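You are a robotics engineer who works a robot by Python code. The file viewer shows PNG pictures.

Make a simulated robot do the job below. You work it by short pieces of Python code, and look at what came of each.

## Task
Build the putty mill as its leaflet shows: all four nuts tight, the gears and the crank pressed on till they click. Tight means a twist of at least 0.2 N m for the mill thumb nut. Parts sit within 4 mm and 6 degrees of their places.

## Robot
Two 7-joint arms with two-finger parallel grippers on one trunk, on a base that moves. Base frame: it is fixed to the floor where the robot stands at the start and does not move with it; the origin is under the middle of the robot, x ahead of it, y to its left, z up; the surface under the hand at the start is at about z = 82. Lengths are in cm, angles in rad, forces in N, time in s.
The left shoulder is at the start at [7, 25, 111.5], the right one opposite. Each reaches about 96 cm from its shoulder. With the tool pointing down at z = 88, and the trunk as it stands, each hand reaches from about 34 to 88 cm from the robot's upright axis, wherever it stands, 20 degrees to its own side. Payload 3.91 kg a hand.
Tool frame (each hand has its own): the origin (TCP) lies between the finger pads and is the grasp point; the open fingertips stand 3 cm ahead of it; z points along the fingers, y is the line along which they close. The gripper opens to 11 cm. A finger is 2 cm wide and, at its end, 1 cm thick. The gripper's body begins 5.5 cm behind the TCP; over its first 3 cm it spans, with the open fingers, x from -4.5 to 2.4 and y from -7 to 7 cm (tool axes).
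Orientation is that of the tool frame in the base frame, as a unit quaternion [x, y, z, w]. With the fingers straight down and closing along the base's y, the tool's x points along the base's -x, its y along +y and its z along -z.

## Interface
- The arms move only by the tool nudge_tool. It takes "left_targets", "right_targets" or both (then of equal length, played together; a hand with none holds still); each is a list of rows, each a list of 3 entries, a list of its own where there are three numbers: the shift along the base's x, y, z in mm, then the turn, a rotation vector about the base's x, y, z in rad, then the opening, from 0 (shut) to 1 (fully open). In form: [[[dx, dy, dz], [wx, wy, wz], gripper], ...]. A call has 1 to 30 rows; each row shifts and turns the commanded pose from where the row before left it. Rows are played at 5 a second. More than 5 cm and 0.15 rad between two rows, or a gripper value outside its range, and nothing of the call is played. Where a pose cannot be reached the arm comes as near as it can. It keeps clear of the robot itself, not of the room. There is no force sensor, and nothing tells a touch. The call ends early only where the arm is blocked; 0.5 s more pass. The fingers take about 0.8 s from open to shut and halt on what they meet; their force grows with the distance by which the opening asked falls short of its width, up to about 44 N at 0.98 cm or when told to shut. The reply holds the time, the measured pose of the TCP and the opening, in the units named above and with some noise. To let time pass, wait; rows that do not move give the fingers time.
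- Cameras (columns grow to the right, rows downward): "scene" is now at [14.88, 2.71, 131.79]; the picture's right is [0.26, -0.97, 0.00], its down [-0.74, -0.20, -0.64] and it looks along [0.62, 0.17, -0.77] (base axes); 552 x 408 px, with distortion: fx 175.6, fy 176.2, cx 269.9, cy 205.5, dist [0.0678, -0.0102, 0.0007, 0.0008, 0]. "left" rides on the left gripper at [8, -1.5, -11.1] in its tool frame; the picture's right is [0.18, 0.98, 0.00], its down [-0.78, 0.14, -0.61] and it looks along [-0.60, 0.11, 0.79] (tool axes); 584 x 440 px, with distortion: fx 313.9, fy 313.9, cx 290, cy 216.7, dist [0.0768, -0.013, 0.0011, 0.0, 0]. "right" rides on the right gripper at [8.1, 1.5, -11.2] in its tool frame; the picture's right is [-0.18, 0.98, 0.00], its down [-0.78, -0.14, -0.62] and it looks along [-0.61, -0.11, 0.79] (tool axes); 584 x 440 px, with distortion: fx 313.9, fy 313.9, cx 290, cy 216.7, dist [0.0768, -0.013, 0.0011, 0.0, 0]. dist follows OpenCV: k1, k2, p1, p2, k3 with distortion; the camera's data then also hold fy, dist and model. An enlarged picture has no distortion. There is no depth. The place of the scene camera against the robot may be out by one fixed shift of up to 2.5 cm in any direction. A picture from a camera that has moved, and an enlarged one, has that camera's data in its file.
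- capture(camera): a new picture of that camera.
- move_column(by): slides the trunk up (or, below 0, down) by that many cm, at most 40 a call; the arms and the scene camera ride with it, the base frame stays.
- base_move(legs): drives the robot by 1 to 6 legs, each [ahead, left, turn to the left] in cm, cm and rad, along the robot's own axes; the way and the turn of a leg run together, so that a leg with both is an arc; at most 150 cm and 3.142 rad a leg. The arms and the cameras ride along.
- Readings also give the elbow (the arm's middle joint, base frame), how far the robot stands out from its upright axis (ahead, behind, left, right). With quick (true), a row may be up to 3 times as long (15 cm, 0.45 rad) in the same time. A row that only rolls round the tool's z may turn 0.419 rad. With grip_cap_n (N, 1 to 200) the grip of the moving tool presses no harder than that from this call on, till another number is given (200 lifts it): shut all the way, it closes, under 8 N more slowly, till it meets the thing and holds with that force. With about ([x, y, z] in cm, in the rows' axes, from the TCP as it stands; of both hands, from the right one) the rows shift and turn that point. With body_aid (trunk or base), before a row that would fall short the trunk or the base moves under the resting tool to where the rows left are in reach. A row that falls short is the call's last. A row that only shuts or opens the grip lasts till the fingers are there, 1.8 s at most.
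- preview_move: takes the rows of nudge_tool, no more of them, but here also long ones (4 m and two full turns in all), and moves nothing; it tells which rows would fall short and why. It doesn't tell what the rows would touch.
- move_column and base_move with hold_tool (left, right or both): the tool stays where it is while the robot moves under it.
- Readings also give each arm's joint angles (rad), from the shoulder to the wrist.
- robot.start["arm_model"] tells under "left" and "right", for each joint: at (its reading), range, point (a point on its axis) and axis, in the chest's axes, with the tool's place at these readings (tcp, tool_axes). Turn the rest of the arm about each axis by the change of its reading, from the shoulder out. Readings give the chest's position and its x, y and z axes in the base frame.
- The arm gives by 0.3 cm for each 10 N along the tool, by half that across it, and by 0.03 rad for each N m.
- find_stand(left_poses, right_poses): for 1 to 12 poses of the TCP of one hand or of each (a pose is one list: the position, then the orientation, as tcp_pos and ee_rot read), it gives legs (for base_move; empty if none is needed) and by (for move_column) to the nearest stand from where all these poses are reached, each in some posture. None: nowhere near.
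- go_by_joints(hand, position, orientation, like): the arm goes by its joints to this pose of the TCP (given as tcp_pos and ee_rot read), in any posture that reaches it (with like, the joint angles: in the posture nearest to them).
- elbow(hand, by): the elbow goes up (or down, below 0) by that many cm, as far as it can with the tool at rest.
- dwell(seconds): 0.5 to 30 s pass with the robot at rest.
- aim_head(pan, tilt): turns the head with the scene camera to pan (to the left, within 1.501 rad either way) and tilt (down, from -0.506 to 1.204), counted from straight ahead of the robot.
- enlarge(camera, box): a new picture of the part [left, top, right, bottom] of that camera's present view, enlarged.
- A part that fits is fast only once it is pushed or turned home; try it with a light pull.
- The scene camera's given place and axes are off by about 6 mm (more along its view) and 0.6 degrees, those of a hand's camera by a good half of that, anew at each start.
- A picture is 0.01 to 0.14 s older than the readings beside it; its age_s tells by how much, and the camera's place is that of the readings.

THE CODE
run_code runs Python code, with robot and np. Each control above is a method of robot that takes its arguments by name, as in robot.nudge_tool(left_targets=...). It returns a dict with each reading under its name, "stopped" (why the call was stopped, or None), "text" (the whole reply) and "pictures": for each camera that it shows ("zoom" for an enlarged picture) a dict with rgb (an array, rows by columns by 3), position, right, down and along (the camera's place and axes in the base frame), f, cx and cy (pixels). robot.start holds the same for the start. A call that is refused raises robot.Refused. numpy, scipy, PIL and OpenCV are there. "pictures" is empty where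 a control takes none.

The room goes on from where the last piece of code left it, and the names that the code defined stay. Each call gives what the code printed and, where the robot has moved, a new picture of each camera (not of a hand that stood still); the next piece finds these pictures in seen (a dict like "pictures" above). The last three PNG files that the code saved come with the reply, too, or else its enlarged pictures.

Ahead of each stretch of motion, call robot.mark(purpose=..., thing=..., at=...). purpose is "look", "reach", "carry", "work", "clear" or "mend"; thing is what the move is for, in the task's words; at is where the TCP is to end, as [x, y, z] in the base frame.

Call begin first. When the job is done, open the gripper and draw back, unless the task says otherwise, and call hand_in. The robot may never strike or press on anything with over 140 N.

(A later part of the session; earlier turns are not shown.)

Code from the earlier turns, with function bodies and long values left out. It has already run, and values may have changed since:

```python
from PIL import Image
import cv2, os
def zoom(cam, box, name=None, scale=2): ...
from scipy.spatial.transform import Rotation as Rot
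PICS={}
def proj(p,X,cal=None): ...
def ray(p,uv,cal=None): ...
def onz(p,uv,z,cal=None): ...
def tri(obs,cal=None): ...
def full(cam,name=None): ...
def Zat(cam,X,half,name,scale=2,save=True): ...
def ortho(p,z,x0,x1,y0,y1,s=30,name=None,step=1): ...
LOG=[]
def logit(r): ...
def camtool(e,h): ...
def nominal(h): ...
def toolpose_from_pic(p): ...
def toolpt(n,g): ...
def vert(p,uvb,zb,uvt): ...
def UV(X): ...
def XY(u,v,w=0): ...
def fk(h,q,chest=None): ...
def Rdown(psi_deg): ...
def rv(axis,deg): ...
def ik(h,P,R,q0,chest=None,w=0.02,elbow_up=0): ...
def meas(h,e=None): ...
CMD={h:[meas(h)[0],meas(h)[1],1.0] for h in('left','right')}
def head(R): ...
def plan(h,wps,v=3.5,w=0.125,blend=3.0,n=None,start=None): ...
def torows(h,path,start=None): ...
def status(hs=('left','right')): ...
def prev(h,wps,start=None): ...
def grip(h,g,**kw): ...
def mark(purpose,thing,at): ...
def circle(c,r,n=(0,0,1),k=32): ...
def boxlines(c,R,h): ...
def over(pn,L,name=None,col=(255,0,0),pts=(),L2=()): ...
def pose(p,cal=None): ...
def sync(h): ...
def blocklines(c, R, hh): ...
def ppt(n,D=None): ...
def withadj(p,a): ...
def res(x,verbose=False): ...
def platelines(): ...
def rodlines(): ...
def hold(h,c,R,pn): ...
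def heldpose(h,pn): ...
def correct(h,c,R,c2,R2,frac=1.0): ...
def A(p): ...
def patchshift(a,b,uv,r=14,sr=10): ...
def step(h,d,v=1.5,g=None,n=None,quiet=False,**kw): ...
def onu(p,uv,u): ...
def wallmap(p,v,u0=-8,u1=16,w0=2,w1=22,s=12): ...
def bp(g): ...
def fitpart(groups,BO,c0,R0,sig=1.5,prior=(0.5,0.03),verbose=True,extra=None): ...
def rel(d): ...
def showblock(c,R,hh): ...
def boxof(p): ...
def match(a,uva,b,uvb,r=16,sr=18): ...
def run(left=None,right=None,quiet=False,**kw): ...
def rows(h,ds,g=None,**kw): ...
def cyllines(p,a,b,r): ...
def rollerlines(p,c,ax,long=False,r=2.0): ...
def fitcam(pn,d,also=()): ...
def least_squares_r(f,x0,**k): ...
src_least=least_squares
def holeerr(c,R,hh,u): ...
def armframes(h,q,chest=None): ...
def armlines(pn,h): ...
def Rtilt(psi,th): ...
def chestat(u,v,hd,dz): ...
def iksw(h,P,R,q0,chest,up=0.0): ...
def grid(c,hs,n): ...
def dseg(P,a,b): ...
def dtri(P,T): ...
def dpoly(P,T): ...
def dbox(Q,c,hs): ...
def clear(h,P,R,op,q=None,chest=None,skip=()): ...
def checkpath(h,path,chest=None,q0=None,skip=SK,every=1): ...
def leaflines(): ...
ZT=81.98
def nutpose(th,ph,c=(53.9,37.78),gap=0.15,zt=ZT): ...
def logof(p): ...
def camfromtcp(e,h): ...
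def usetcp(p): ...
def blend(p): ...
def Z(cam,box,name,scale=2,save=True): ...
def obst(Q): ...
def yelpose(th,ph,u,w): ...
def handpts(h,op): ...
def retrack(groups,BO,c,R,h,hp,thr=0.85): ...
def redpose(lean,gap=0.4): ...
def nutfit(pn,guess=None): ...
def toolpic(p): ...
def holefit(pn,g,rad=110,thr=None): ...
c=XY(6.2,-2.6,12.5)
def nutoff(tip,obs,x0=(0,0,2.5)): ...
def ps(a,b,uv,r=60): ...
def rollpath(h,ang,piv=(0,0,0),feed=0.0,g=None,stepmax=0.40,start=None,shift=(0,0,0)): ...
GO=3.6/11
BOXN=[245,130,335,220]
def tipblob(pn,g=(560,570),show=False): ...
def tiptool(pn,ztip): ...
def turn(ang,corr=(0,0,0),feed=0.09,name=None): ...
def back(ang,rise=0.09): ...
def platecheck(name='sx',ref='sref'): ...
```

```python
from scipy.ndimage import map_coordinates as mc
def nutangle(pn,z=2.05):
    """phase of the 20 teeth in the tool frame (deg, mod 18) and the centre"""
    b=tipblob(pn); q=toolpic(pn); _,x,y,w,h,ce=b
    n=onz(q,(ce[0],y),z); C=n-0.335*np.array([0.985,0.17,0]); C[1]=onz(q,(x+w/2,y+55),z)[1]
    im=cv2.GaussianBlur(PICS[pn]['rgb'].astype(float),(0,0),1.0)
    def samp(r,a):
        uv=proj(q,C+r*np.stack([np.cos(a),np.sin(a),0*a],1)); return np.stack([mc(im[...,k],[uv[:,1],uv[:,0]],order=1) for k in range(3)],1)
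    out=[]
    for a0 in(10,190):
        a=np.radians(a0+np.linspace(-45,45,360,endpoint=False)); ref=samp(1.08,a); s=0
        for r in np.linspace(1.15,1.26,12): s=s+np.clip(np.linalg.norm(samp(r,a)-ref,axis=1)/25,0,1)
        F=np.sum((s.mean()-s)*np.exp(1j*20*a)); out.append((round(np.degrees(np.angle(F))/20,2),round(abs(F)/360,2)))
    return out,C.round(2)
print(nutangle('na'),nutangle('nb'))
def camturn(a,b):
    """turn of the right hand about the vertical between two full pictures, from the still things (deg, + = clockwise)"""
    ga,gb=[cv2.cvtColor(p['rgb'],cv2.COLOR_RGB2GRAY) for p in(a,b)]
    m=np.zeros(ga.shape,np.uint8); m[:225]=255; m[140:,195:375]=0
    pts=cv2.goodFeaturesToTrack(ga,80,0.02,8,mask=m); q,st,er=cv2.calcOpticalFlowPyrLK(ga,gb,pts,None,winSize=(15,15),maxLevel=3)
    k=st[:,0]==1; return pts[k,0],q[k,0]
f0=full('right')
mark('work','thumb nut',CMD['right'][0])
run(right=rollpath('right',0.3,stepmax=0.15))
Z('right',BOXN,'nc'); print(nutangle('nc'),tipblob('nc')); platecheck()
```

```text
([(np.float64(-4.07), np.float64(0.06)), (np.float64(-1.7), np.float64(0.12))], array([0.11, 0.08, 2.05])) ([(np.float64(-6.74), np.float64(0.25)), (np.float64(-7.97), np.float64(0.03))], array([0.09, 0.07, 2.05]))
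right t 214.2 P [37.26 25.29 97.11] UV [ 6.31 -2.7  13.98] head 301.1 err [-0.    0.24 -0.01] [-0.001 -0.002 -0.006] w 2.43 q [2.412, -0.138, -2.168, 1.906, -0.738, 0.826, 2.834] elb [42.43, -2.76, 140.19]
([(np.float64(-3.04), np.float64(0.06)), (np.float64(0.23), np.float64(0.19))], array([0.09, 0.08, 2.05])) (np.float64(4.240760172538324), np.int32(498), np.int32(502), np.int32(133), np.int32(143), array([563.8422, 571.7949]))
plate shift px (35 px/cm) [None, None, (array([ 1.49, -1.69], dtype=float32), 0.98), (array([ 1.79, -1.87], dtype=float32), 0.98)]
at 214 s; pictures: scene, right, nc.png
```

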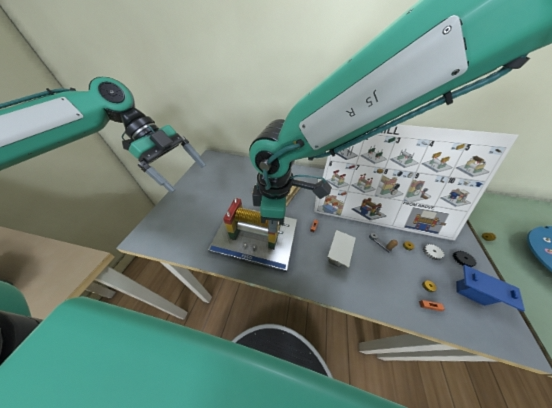

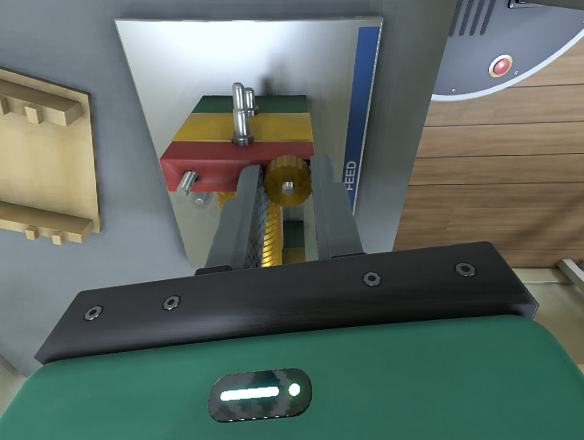

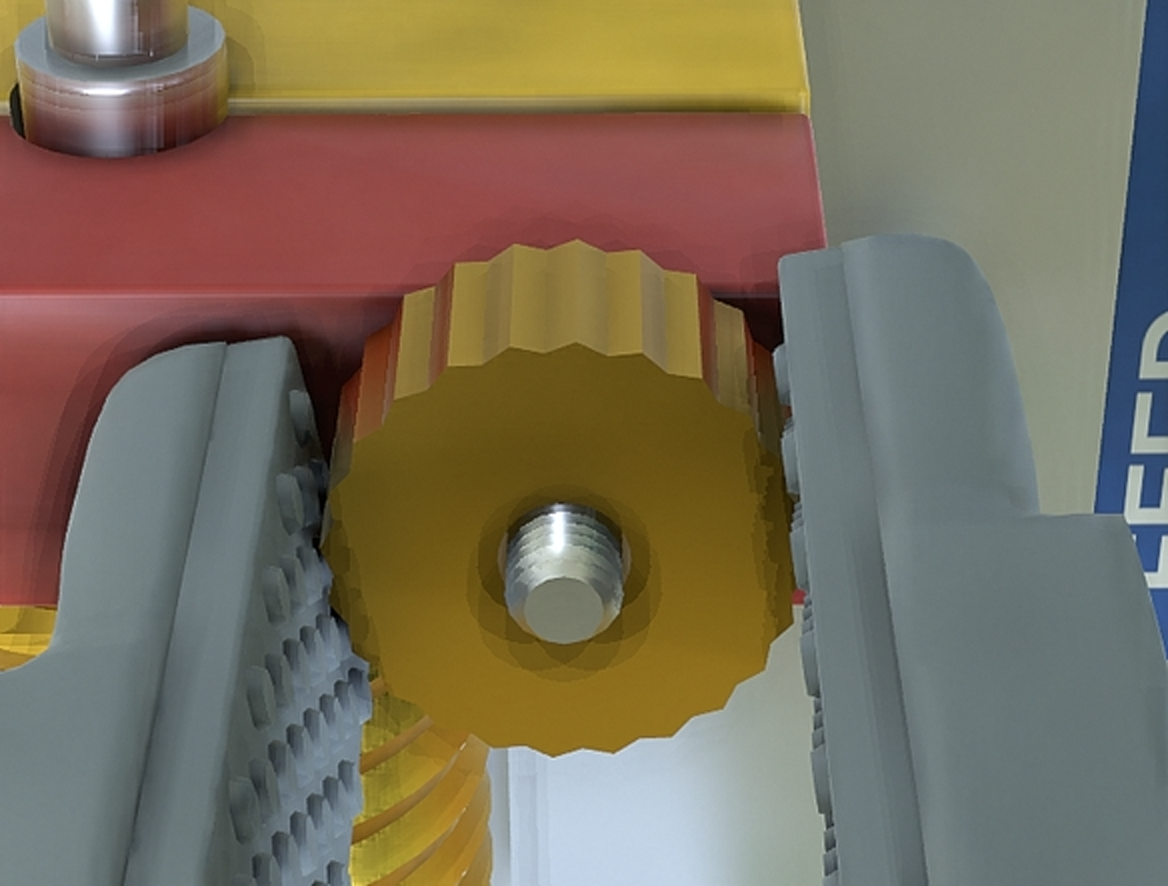

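```python
def nutangle(pn,z=2.05,N=24):
    b=tipblob(pn); q=toolpic(pn); _,x,y,w,h,ce=b
    n=onz(q,(ce[0],y),z); C=n-0.335*np.array([0.985,0.17,0]); C[1]=onz(q,(x+w/2,y+55),z)[1]
    im=cv2.GaussianBlur(PICS[pn]['rgb'].astype(float),(0,0),1.0)
    def samp(r,a):
        uv=proj(q,C+r*np.stack([np.cos(a),np.sin(a),0*a],1)); return np.stack([mc(im[...,k],[uv[:,1],uv[:,0]],order=1) for k in range(3)],1)
    out=[]
    for a0 in(10,190):
        a=np.radians(a0+np.linspace(-45,45,360,endpoint=False)); ref=samp(1.08,a); s=0
        for r in np.linspace(1.15,1.26,12): s=s+np.clip(np.linalg.norm(samp(r,a)-ref,axis=1)/25,0,1)
        F=np.sum((s.mean()-s)*np.exp(1j*N*a)); out.append((float(round(np.degrees(np.angle(F))/N,2)),float(round(abs(F)/360,2))))
    return out,C.round(2)
for n in('na','nb','nc'): print(nutangle(n))
mark('work','thumb nut',CMD['right'][0])
back(5.0,0.06)
Z('right',BOXN,'r36',save=False); t=tiptool('r36',1.6); print(t)
Zat('left',XY(6.2,-2.6,11),2.2,'l36b')
```

```text
([(-0.86, 0.99), (-0.59, 1.14)], array([0.11, 0.08, 2.05]))
([(-2.07, 0.75), (-1.76, 1.06)], array([0.09, 0.07, 2.05]))
([(-2.21, 1.1), (-2.09, 0.89)], array([0.09, 0.08, 2.05]))
right t 218.1 P [37.25 25.31 97.08] UV [ 6.29 -2.7  13.95] head 228.2 err [-0.01  0.26 -0.1 ] [-0.003  0.003  0.004] w 3.62 q [1.812, 0.079, -1.665, 1.902, -1.365, 1.424, -1.806] elb [56.06, -6.28, 121.01]
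(array([-0.037 ,  0.0202,  1.6   ]), np.float64(0.8353897206283261), (np.float64(3.006669969253184), np.int32(496), np.int32(502), np.int32(132), np.int32(145), array([561.3843, 572.669 ])))
at 218 s; pictures: scene, right, l36b.png
```

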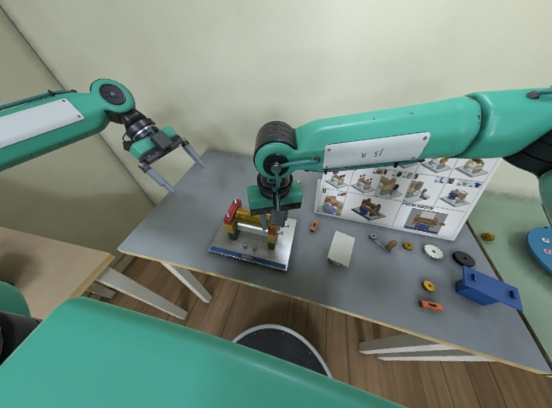

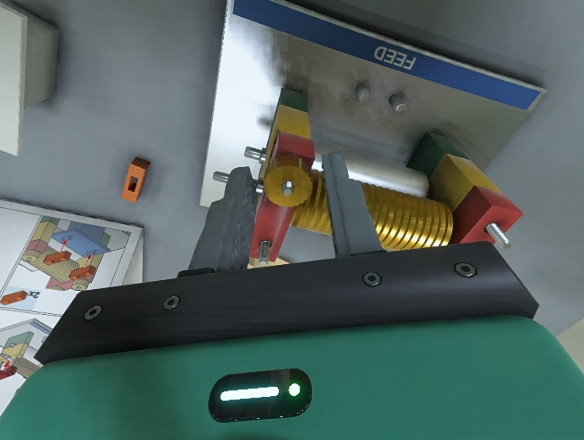

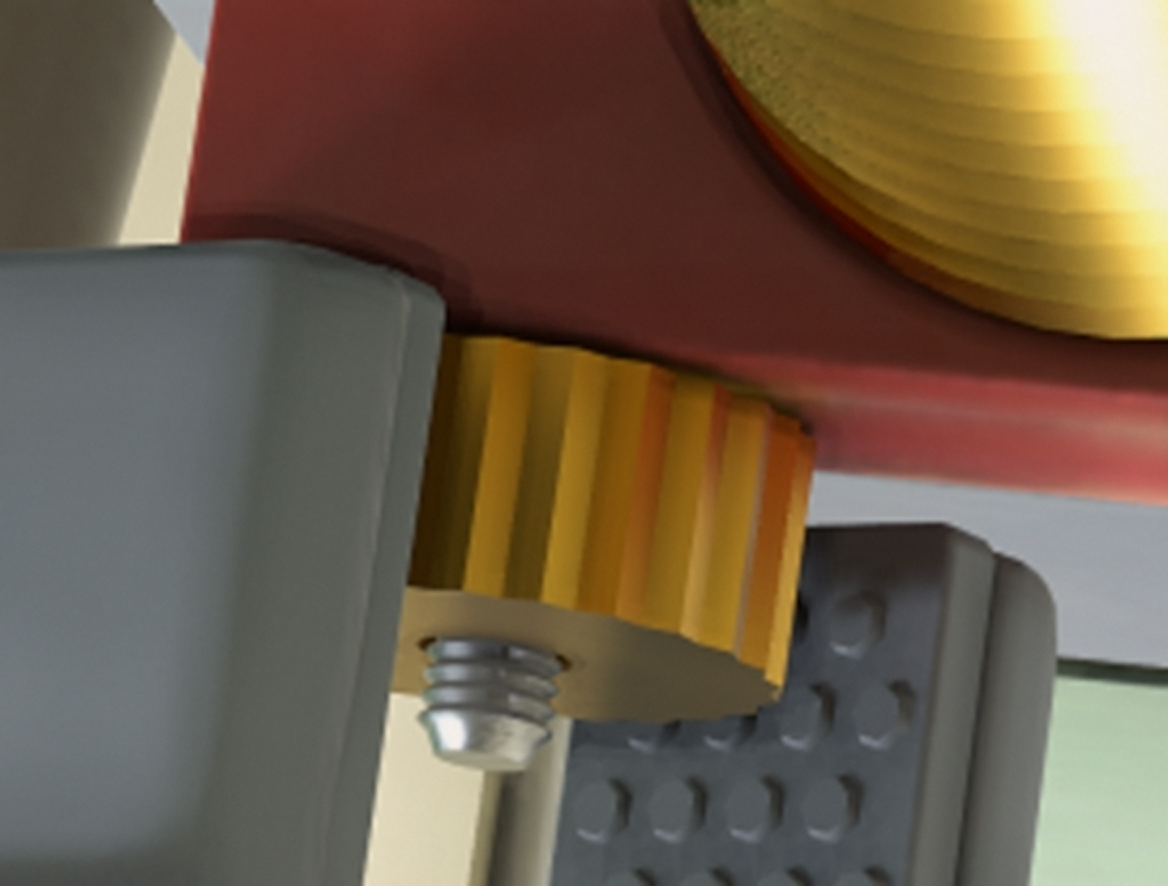

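```python
def nang(name='nx'):
    Z('right',BOXN,name,save=False); o,C=nutangle(name)
    F=sum(a*np.exp(1j*np.radians(p*24)) for p,a in o); return np.degrees(np.angle(F))/24
wrap15=lambda a:(a+7.5)%15-7.5
def plateshift():
    Z('scene',PICS['sref']['box'],'sx',save=False)
    return np.array([patchshift(PICS['sref'],PICS['sx'],proj(PICS['sref'],X),30,25)[0] for X in [XY(0,-7.8,0),XY(-7,-4,2)]])
def finish(seg=0.39,nmax=8,a0=None):
    a0=nang() if a0 is None else a0; tot=0
    for i in range(nmax):
        if LOG[-1]['right_joint angles'][6]+seg>2.9: print('end of range'); return False
        run(right=rollpath('right',seg,feed=0.1*seg/6.28,stepmax=0.2),quiet=True); tot+=seg
        a=nang(); P,R=meas('right'); e=Rot.from_matrix(R@CMD['right'][1].T).as_rotvec()[2]; s=plateshift()
        print('turned %.2f slip %.2f deg  err %.3f  w %.2f plate'%(tot,wrap15(a-a0),e,LOG[-1]['right_gripper_width']),s.round(1).tolist())
        if abs(wrap15(a-a0))>2.5 or np.abs(s).max()>6: return True
        a0=a
    return False
mark('work','thumb nut',CMD['right'][0])
grip('right',0.0)
print(finish())
Z('right',BOXN,'r37'); Zat('left',XY(6.2,-2.6,11),2.2,'l37b')
```

```text
right t 219.3 P [37.44 25.34 96.97] UV [ 6.33 -2.52 13.84] head 227.9 err [ 0.18  0.29 -0.21] [-0.002 -0.001 -0.   ] w 2.33 q [1.813, 0.079, -1.665, 1.904, -1.367, 1.422, -1.798] elb [56.06, -6.28, 121.01]
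turned 0.39 slip 0.11 deg  err -0.005  w 2.33 plate [[1.100000023841858, 3.0999999046325684], [1.7000000476837158, 4.099999904632568]]
turned 0.78 slip 0.10 deg  err -0.004  w 2.32 plate [[1.0, 3.200000047683716], [1.2000000476837158, 2.9000000953674316]]
turned 1.17 slip 0.70 deg  err 0.000  w 2.32 plate [[0.20000000298023224, -0.800000011920929], [-0.0, -1.0]]
turned 1.56 slip 0.12 deg  err -0.000  w 2.32 plate [[-0.8999999761581421, -0.800000011920929], [-1.2000000476837158, -0.699999988079071]]
turned 1.95 slip 4.30 deg  err -0.005  w 2.29 plate [[-0.4000000059604645, -1.100000023841858], [-0.10000000149011612, -0.4000000059604645]]
True
at 224 s; pictures: scene, right, r37.png, l37b.png
```

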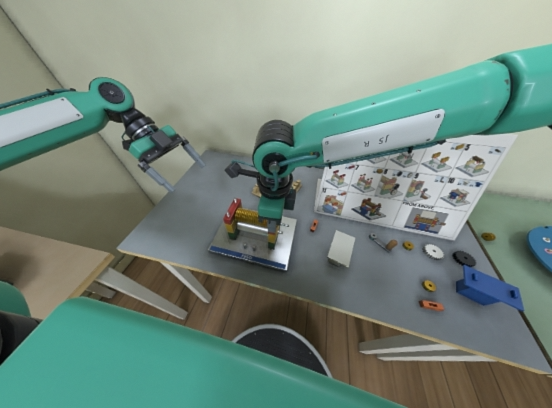

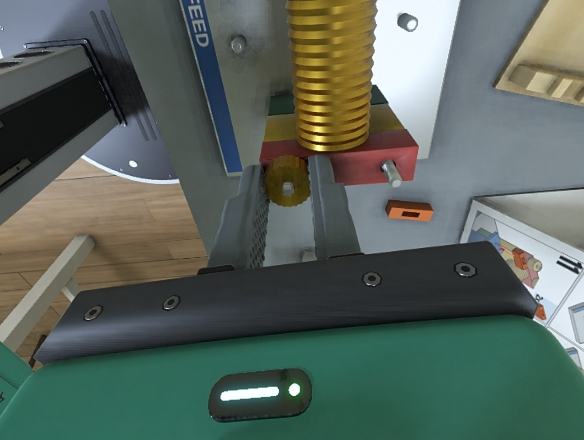

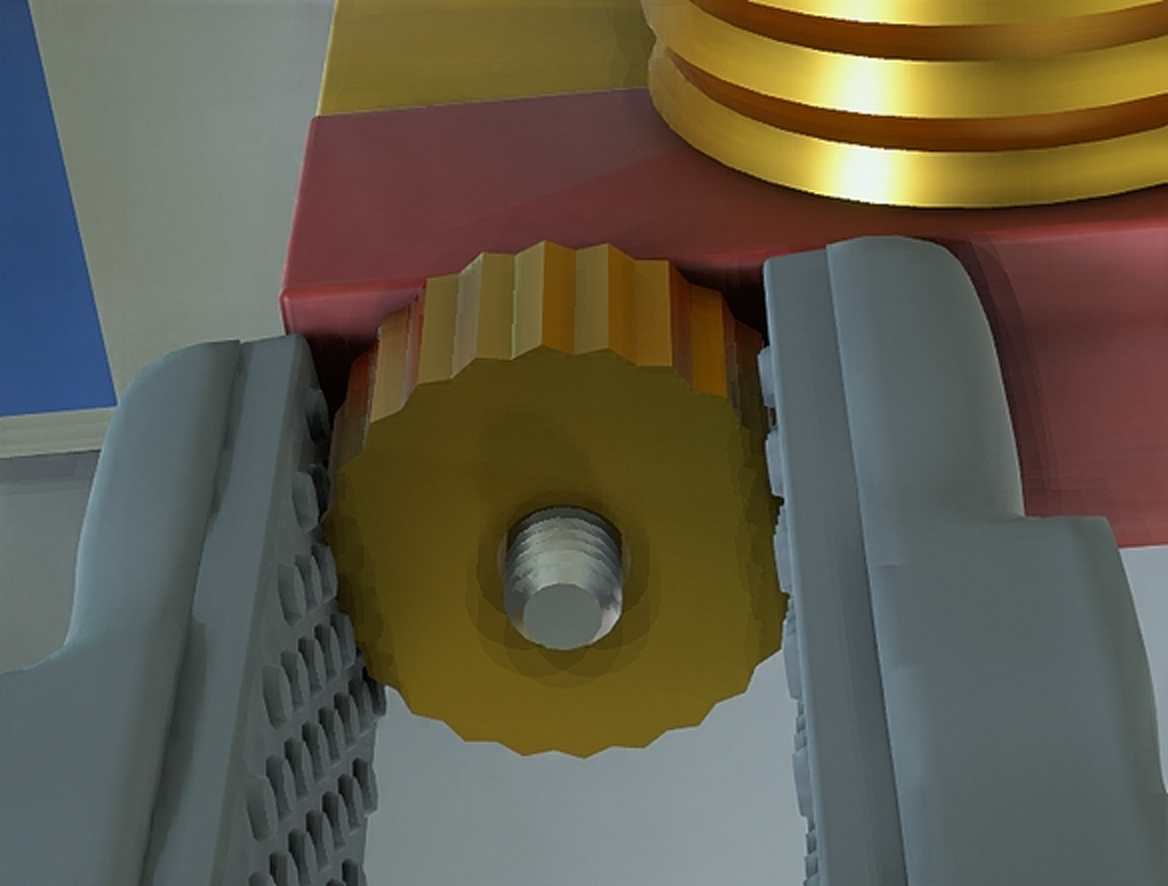

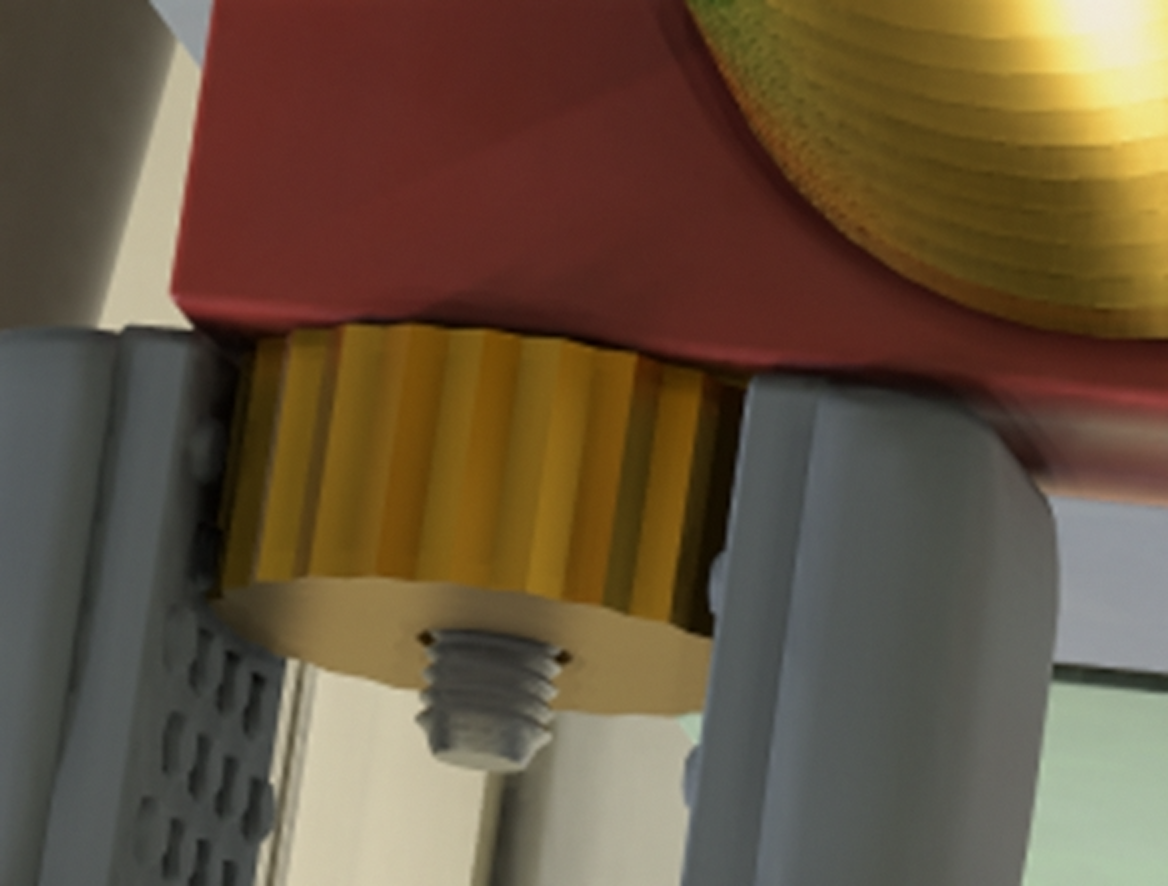

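```python
mark('work','thumb nut',CMD['right'][0])
print(finish(seg=0.1,nmax=2))
Z('right',BOXN,'r38')
```

```text
turned 0.10 slip 0.17 deg  err 0.003  w 2.29 plate [[-1.0, -1.100000023841858], [-1.0, -1.100000023841858]]
turned 0.20 slip 0.07 deg  err 0.004  w 2.29 plate [[0.6000000238418579, -4.0], [0.10000000149011612, -4.5]]
False
at 225 s; pictures: scene, right, r38.png
```

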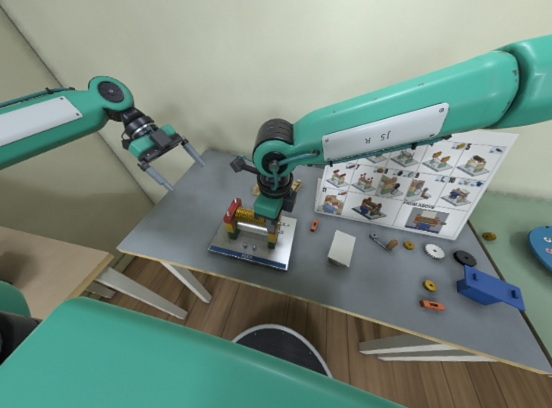

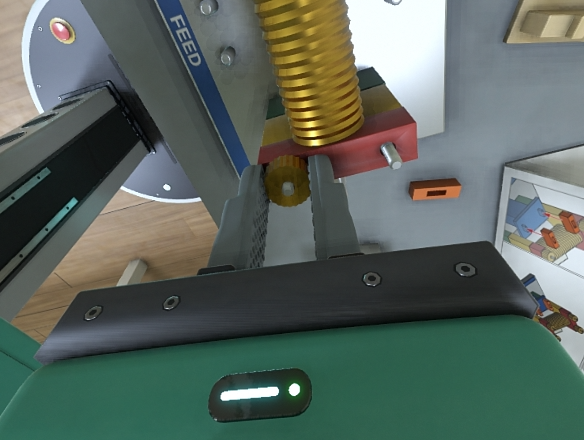

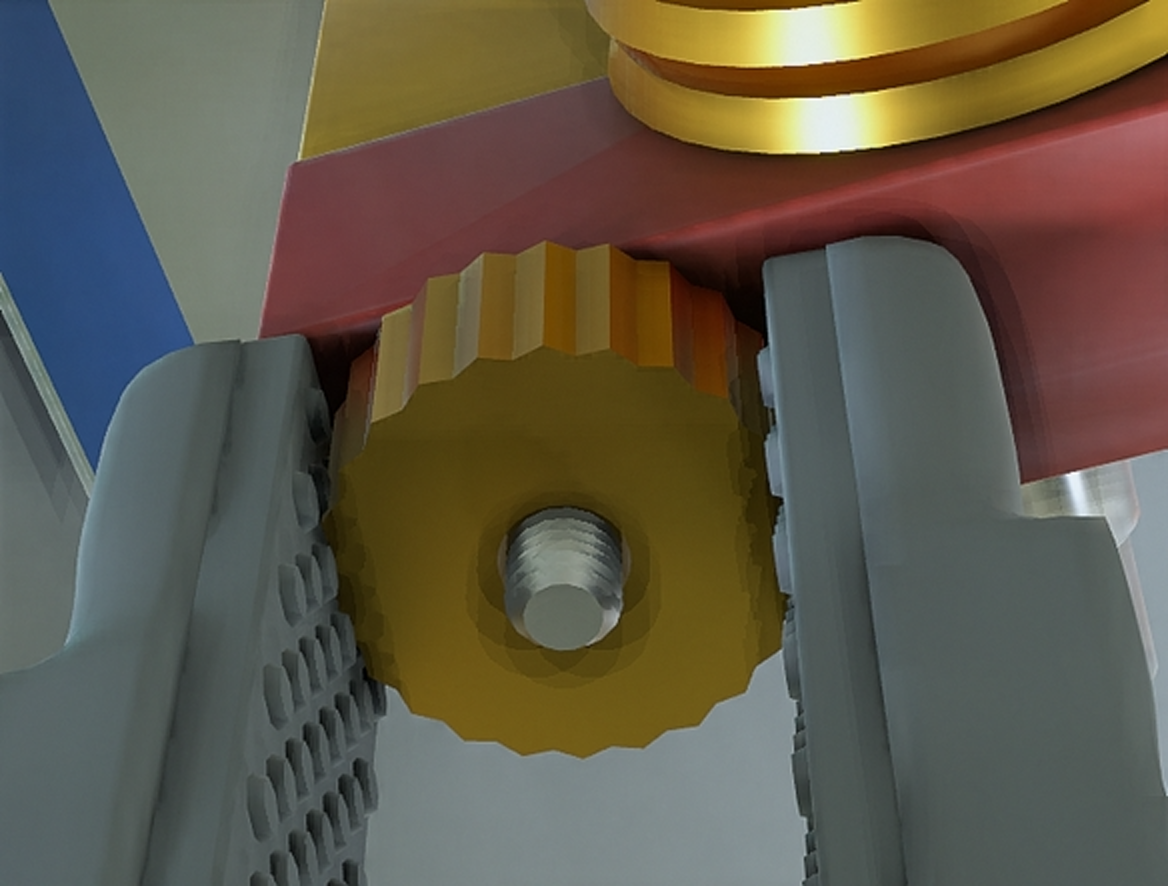

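```python
mark('work','thumb nut',CMD['right'][0])
print(finish(seg=0.39,nmax=7))
Z('right',BOXN,'r39'); Zat('left',XY(6.2,-2.6,11),2.2,'l39b')
```

```text
turned 0.39 slip -0.04 deg  err -0.000  w 2.29 plate [[0.30000001192092896, -3.799999952316284], [-0.20000000298023224, -3.9000000953674316]]
turned 0.78 slip 0.21 deg  err -0.001  w 2.29 plate [[0.20000000298023224, -4.099999904632568], [-0.20000000298023224, -3.9000000953674316]]
turned 1.17 slip -0.11 deg  err -0.004  w 2.25 plate [[0.6000000238418579, -1.7000000476837158], [0.20000000298023224, -2.5]]
Traceback (most recent call last):
  File "code117", line 3, in <module>
    print(finish(seg=0.39,nmax=7))
          ~~~~~~^^^^^^^^^^^^^^^^^
  File "code115", line 14, in finish
    a=nang(); P,R=meas('right'); e=Rot.from_matrix(R@CMD['right'][1].T).as_rotvec()[2]; s=plateshift()
  File "code115", line 3, in nang
    Z('right',BOXN,name,save=False); o,C=nutangle(name)
                                         ~~~~~~~~^^^^^^
  File "code114", line 3, in nutangle
    b=tipblob(pn); q=toolpic(pn); _,x,y,w,h,ce=b
                                  ^^^^^^^^^^^^
TypeError: cannot unpack non-iterable NoneType object
at 229 s; pictures: scene, right, 866_zoom.png, 867_zoom.png, 872_zoom.png
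```

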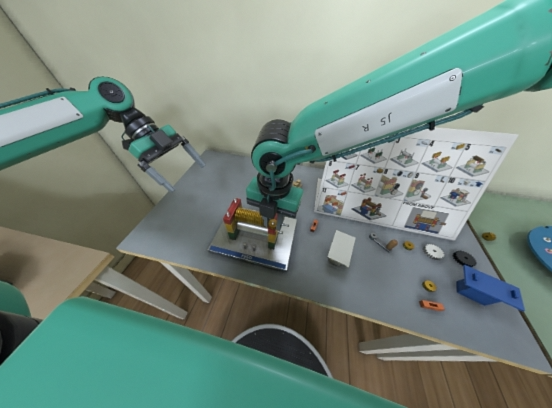

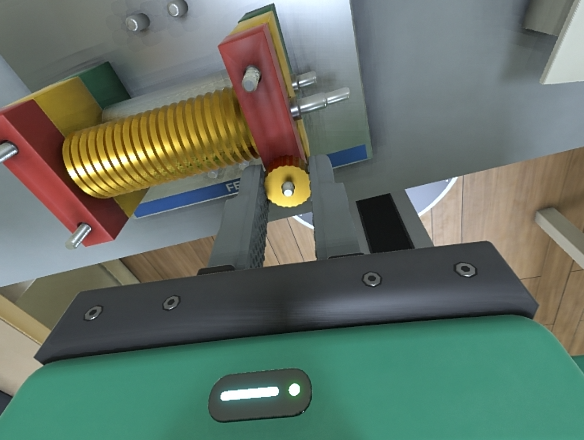

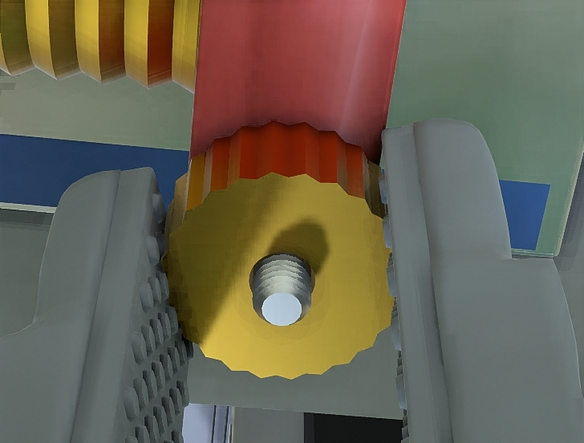

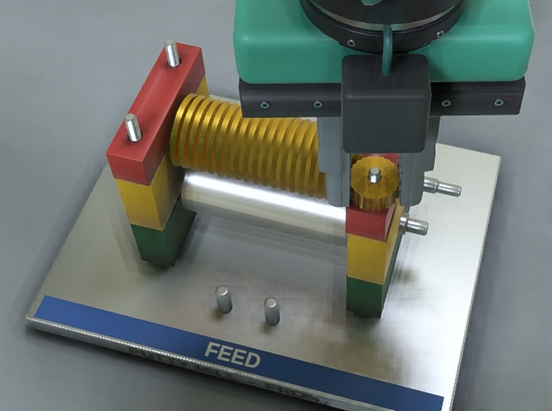

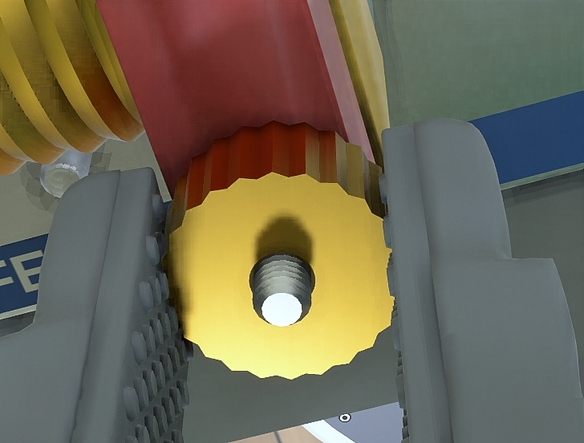

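```python
def tipblob(pn,g=(560,570),show=False):
    im=cv2.GaussianBlur(PICS[pn]['rgb'].astype(float),(0,0),1.2); best=None
    for thr in(0.42,0.52,0.62,0.7):
        yel=(im[...,2]<thr*im[...,0])&(im[...,0]>45)&(im[...,1]>0.55*im[...,0])
        m=cv2.morphologyEx((~yel).astype(np.uint8),cv2.MORPH_OPEN,np.ones((5,5),np.uint8))
        n,lab,st,ce=cv2.connectedComponentsWithStats(m)
        for i in range(1,n):
            x,y,w,h,a=st[i]; dd=np.hypot(ce[i][0]-g[0],ce[i][1]-g[1])
            if 105<w<145 and 80<h<190 and dd<120 and (best is None or dd<best[0]): best=(dd,x,y,w,h,ce[i])
        if best: break
    return best
print(nang(),tipblob('nx'),nutangle('r38')); status(['right'])
mark('work','thumb nut',CMD['right'][0])
print(finish(seg=0.39,nmax=4))
Z('right',BOXN,'r39'); Zat('left',XY(6.2,-2.6,11),2.2,'l39b')
```

```text
5.702883590029828 (np.float64(9.211028825371848), np.int32(503), np.int32(504), np.int32(124), np.int32(152), array([563.9782, 578.3076])) ([(5.76, 1.04), (5.6, 1.11)], array([0.06, 0.07, 2.05]))
right t 229.1 P [37.27 25.49 96.98] UV [ 6.13 -2.62 13.85] head 14.9 err [ 0.01  0.44 -0.14] [-0.     0.002 -0.007] w 2.25 q [2.182, -0.014, -1.977, 1.906, -1.049, 1.044, 1.765] elb [49.42, -5.09, 133.77]
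turned 0.39 slip 0.01 deg  err 0.002  w 2.25 plate [[2.0999999046325684, -3.0], [1.7000000476837158, -2.700000047683716]]
turned 0.78 slip -0.50 deg  err 0.005  w 2.25 plate [[1.899999976158142, -3.700000047683716], [1.399999976158142, -4.400000095367432]]
turned 1.17 slip -3.10 deg  err -0.000  w 2.41 plate [[0.6000000238418579, -2.9000000953674316], [-0.10000000149011612, -3.5]]
True
at 233 s; pictures: scene, right, r39.png, l39b.png
```

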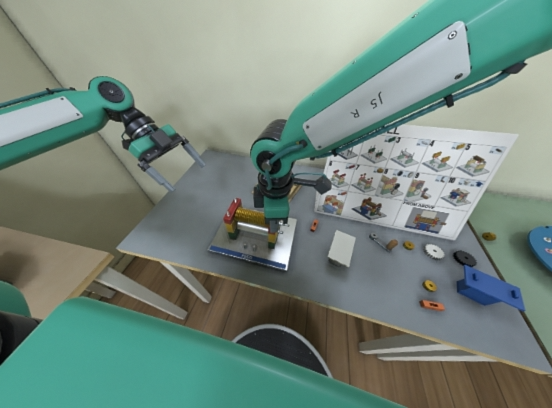

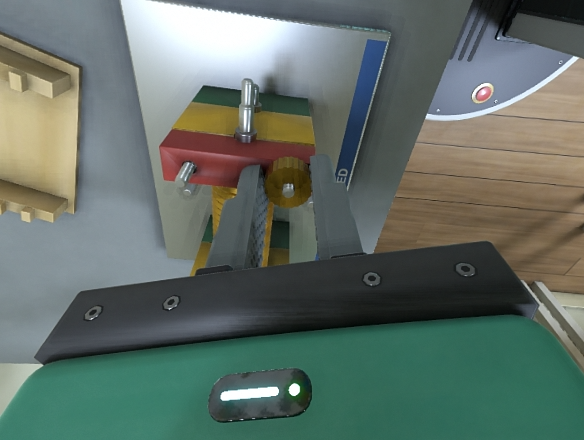

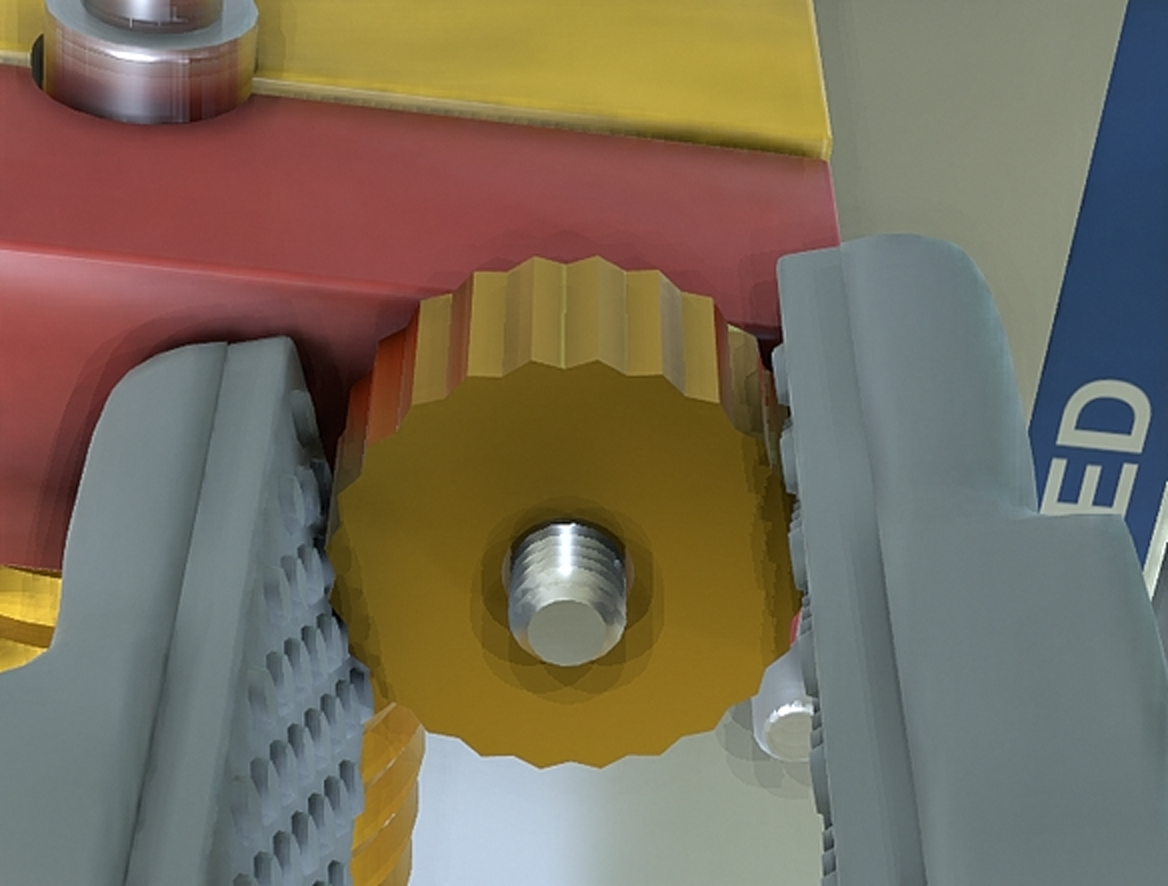

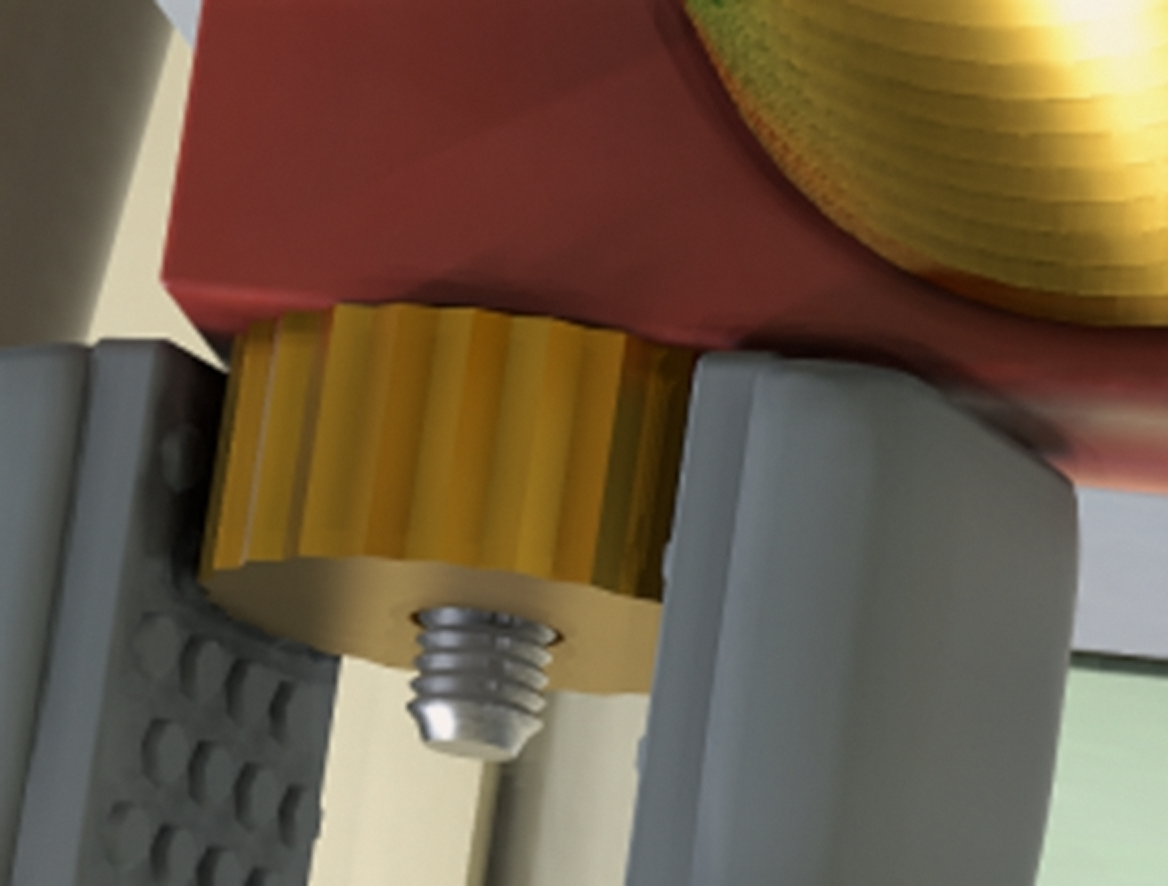

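```python
def handmove(a,b):
    """small motion of the right hand between two full pictures, from still features on table and floor"""
    p0,p1=camturn(a,b); a=dict(a); X=[];K=[]
    for u,v in zip(p0,p1):
        x=onz(a,u,ZT+0.5); uv=UV(x)
        if uv[1]<-15: x=onz(a,u,0)
        elif abs(uv[0])<13 and abs(uv[1])<10 and False: continue
        X.append(x);K.append(v)
    X=np.array(X);K=np.array(K); Pc=pose(a)[1]
    def f(d): return (proj(a,(X-Pc-d[:3])@Rot.from_rotvec(d[3:]).as_matrix()+Pc)-K).ravel()
    s=src_least(lambda d:np.r_[f(d),d[:3]*0.5],np.zeros(6),loss='soft_l1',f_scale=0.2); return s.x.round(4),len(X),np.median(np.abs(s.fun)).round(2)
f0=full('right'); a0=nang('na'); q0=LOG[-1]['right_joint angles']
mark('clear','thumb nut',CMD['right'][0])
grip('right',GO)
f1=full('right'); print(handmove(f0,f1),q0,a0,nang('nb'))
Image.fromarray(np.concatenate([f0['rgb'],f1['rgb']],1)).save('a.png')
```

```text
right t 233.2 P [37.24 25.04 97.19] UV [ 6.53 -2.81 14.06] head 308.3 err [-0.02 -0.01  0.09] [-0.002  0.001 -0.   ] w 3.59 q [2.388, -0.115, -2.143, 1.909, -0.782, 0.852, 2.74] elb [43.16, -3.16, 139.33]
(array([-0.1002, -0.0936,  0.17  , -0.0012, -0.0001, -0.0009]), 80, np.float64(0.18)) [2.386, -0.117, -2.145, 1.909, -0.784, 0.848, 2.742] 2.0871894108923663 2.1283271526289966
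at 233 s; pictures: scene, right, a.png
```

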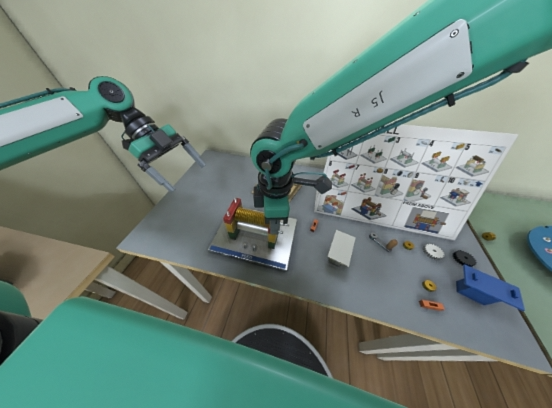

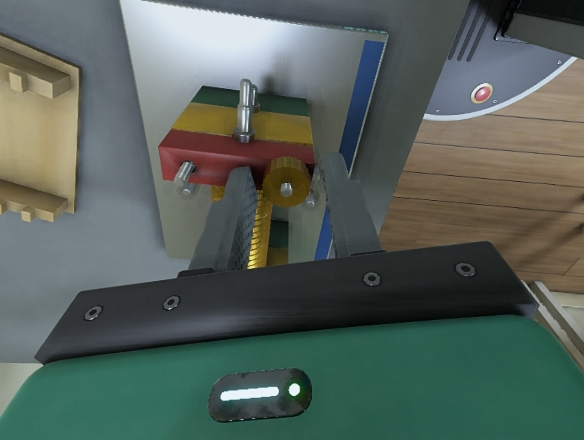

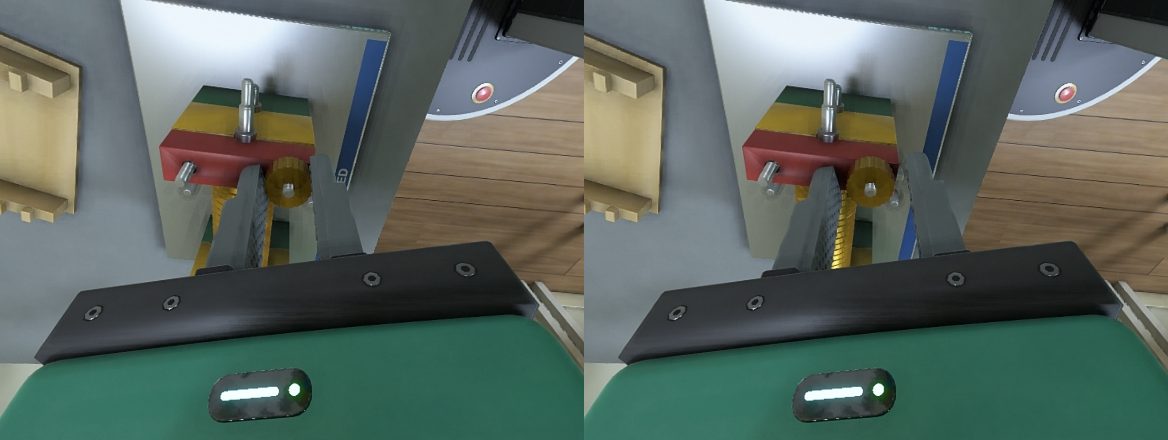

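```python
mark('work','thumb nut',CMD['right'][0])
run(right=rollpath('right',-0.32,stepmax=0.2),quiet=True)
Z('right',BOXN,'na',save=False); print(tiptool('na',1.6))
grip('right',0.0,grip_cap_n=35)
def twist(steps):
    fa=full('right'); a0=nang(); cum=0; act=0
    for s in steps:
        run(right=rollpath('right',s,stepmax=0.2)[-1:],quiet=True); cum+=s
        fb=full('right'); m=handmove(fa,fb); act-=m[0][5]; fa=fb; a=nang(); P,R=meas('right'); e=Rot.from_matrix(R@CMD['right'][1].T).as_rotvec()[2]
        print('cmd %.3f hand %.4f lag %.4f err %.3f  nut in grip %.2f deg  w %.2f'%(cum,act,cum-act,e,wrap15(a-a0),LOG[-1]['right_gripper_width']),m[0][:3],plateshift().round(1).tolist())
twist([0.03,0.03,0.03,0.03])
Z('right',BOXN,'r40')
```

```text
(array([-0.0619,  0.0237,  1.6   ]), np.float64(0.8537210908090493), (np.float64(5.797001464309834), np.int32(498), np.int32(503), np.int32(131), np.int32(148), array([562.6516, 575.155 ])))
right t 235.0 P [37.29 25.24 96.99] UV [ 6.37 -2.69 13.86] head 326.4 err [ 0.03  0.19 -0.11] [-0.006 -0.    -0.004] w 2.25 q [2.332, -0.087, -2.1, 1.902, -0.86, 0.908, 2.482] elb [45.09, -3.68, 137.87]
cmd 0.030 hand 0.0087 lag 0.0213 err 0.015  nut in grip 0.08 deg  w 2.25 [-0.0547 -0.0652 -0.0543] [[1.0, -4.400000095367432], [0.30000001192092896, -5.5]]
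cmd 0.060 hand 0.0428 lag 0.0172 err 0.012  nut in grip -0.05 deg  w 2.25 [-0.2392 -0.2092 -0.1271] [[1.0, -4.5], [0.0, -5.5]]
cmd 0.090 hand 0.0694 lag 0.0206 err 0.012  nut in grip -0.19 deg  w 2.25 [-0.1948 -0.1791 -0.0299] [[0.800000011920929, -4.5], [0.800000011920929, -3.9000000953674316]]
cmd 0.120 hand 0.1025 lag 0.0175 err 0.014  nut in grip -0.27 deg  w 2.25 [-0.3536 -0.205   0.0697] [[1.100000023841858, -3.4000000953674316], [0.30000001192092896, -4.400000095367432]]
at 237 s; pictures: scene, right, r40.png
```

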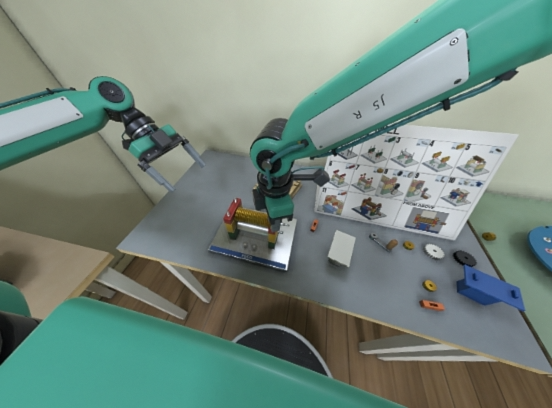

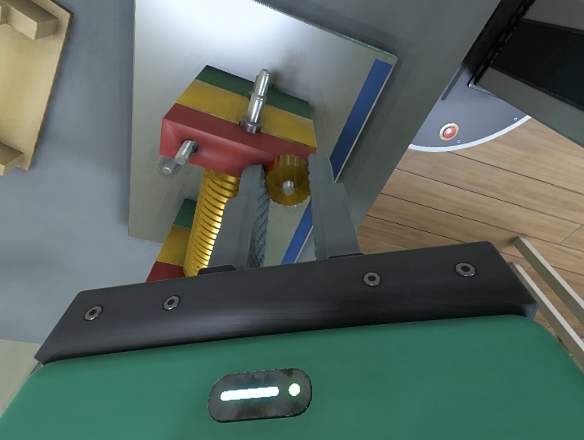

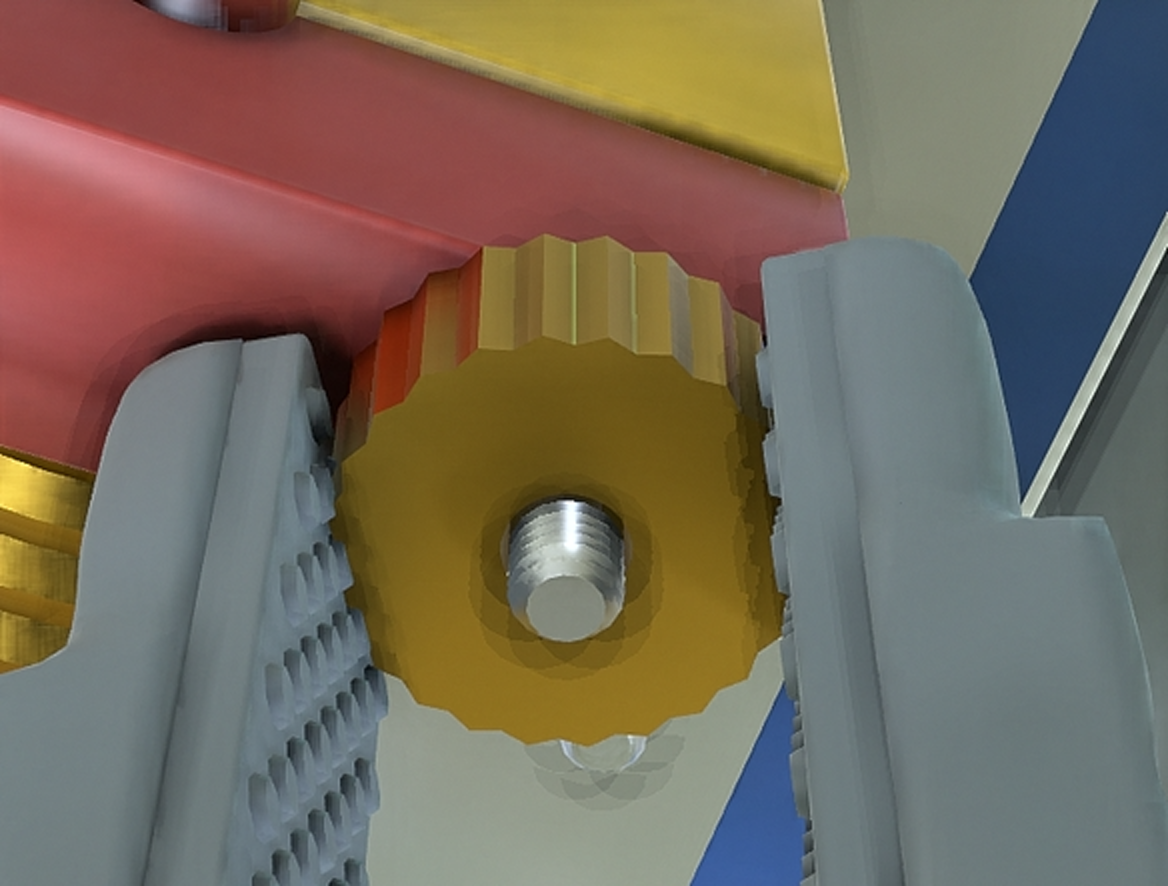

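```python
mark('work','thumb nut',CMD['right'][0])
twist([0.06,0.06])
Z('right',BOXN,'r41')
```

```text
cmd 0.060 hand 0.0621 lag -0.0021 err 0.015  nut in grip -0.67 deg  w 2.25 [-0.4777 -0.3834 -0.0456] [[1.100000023841858, -3.700000047683716], [0.699999988079071, -3.5]]
cmd 0.120 hand 0.1122 lag 0.0078 err 0.018  nut in grip -2.66 deg  w 2.27 [-0.2893 -0.267  -0.0592] [[0.800000011920929, -4.199999809265137], [0.10000000149011612, -4.900000095367432]]
at 238 s; pictures: scene, right, r41.png
```

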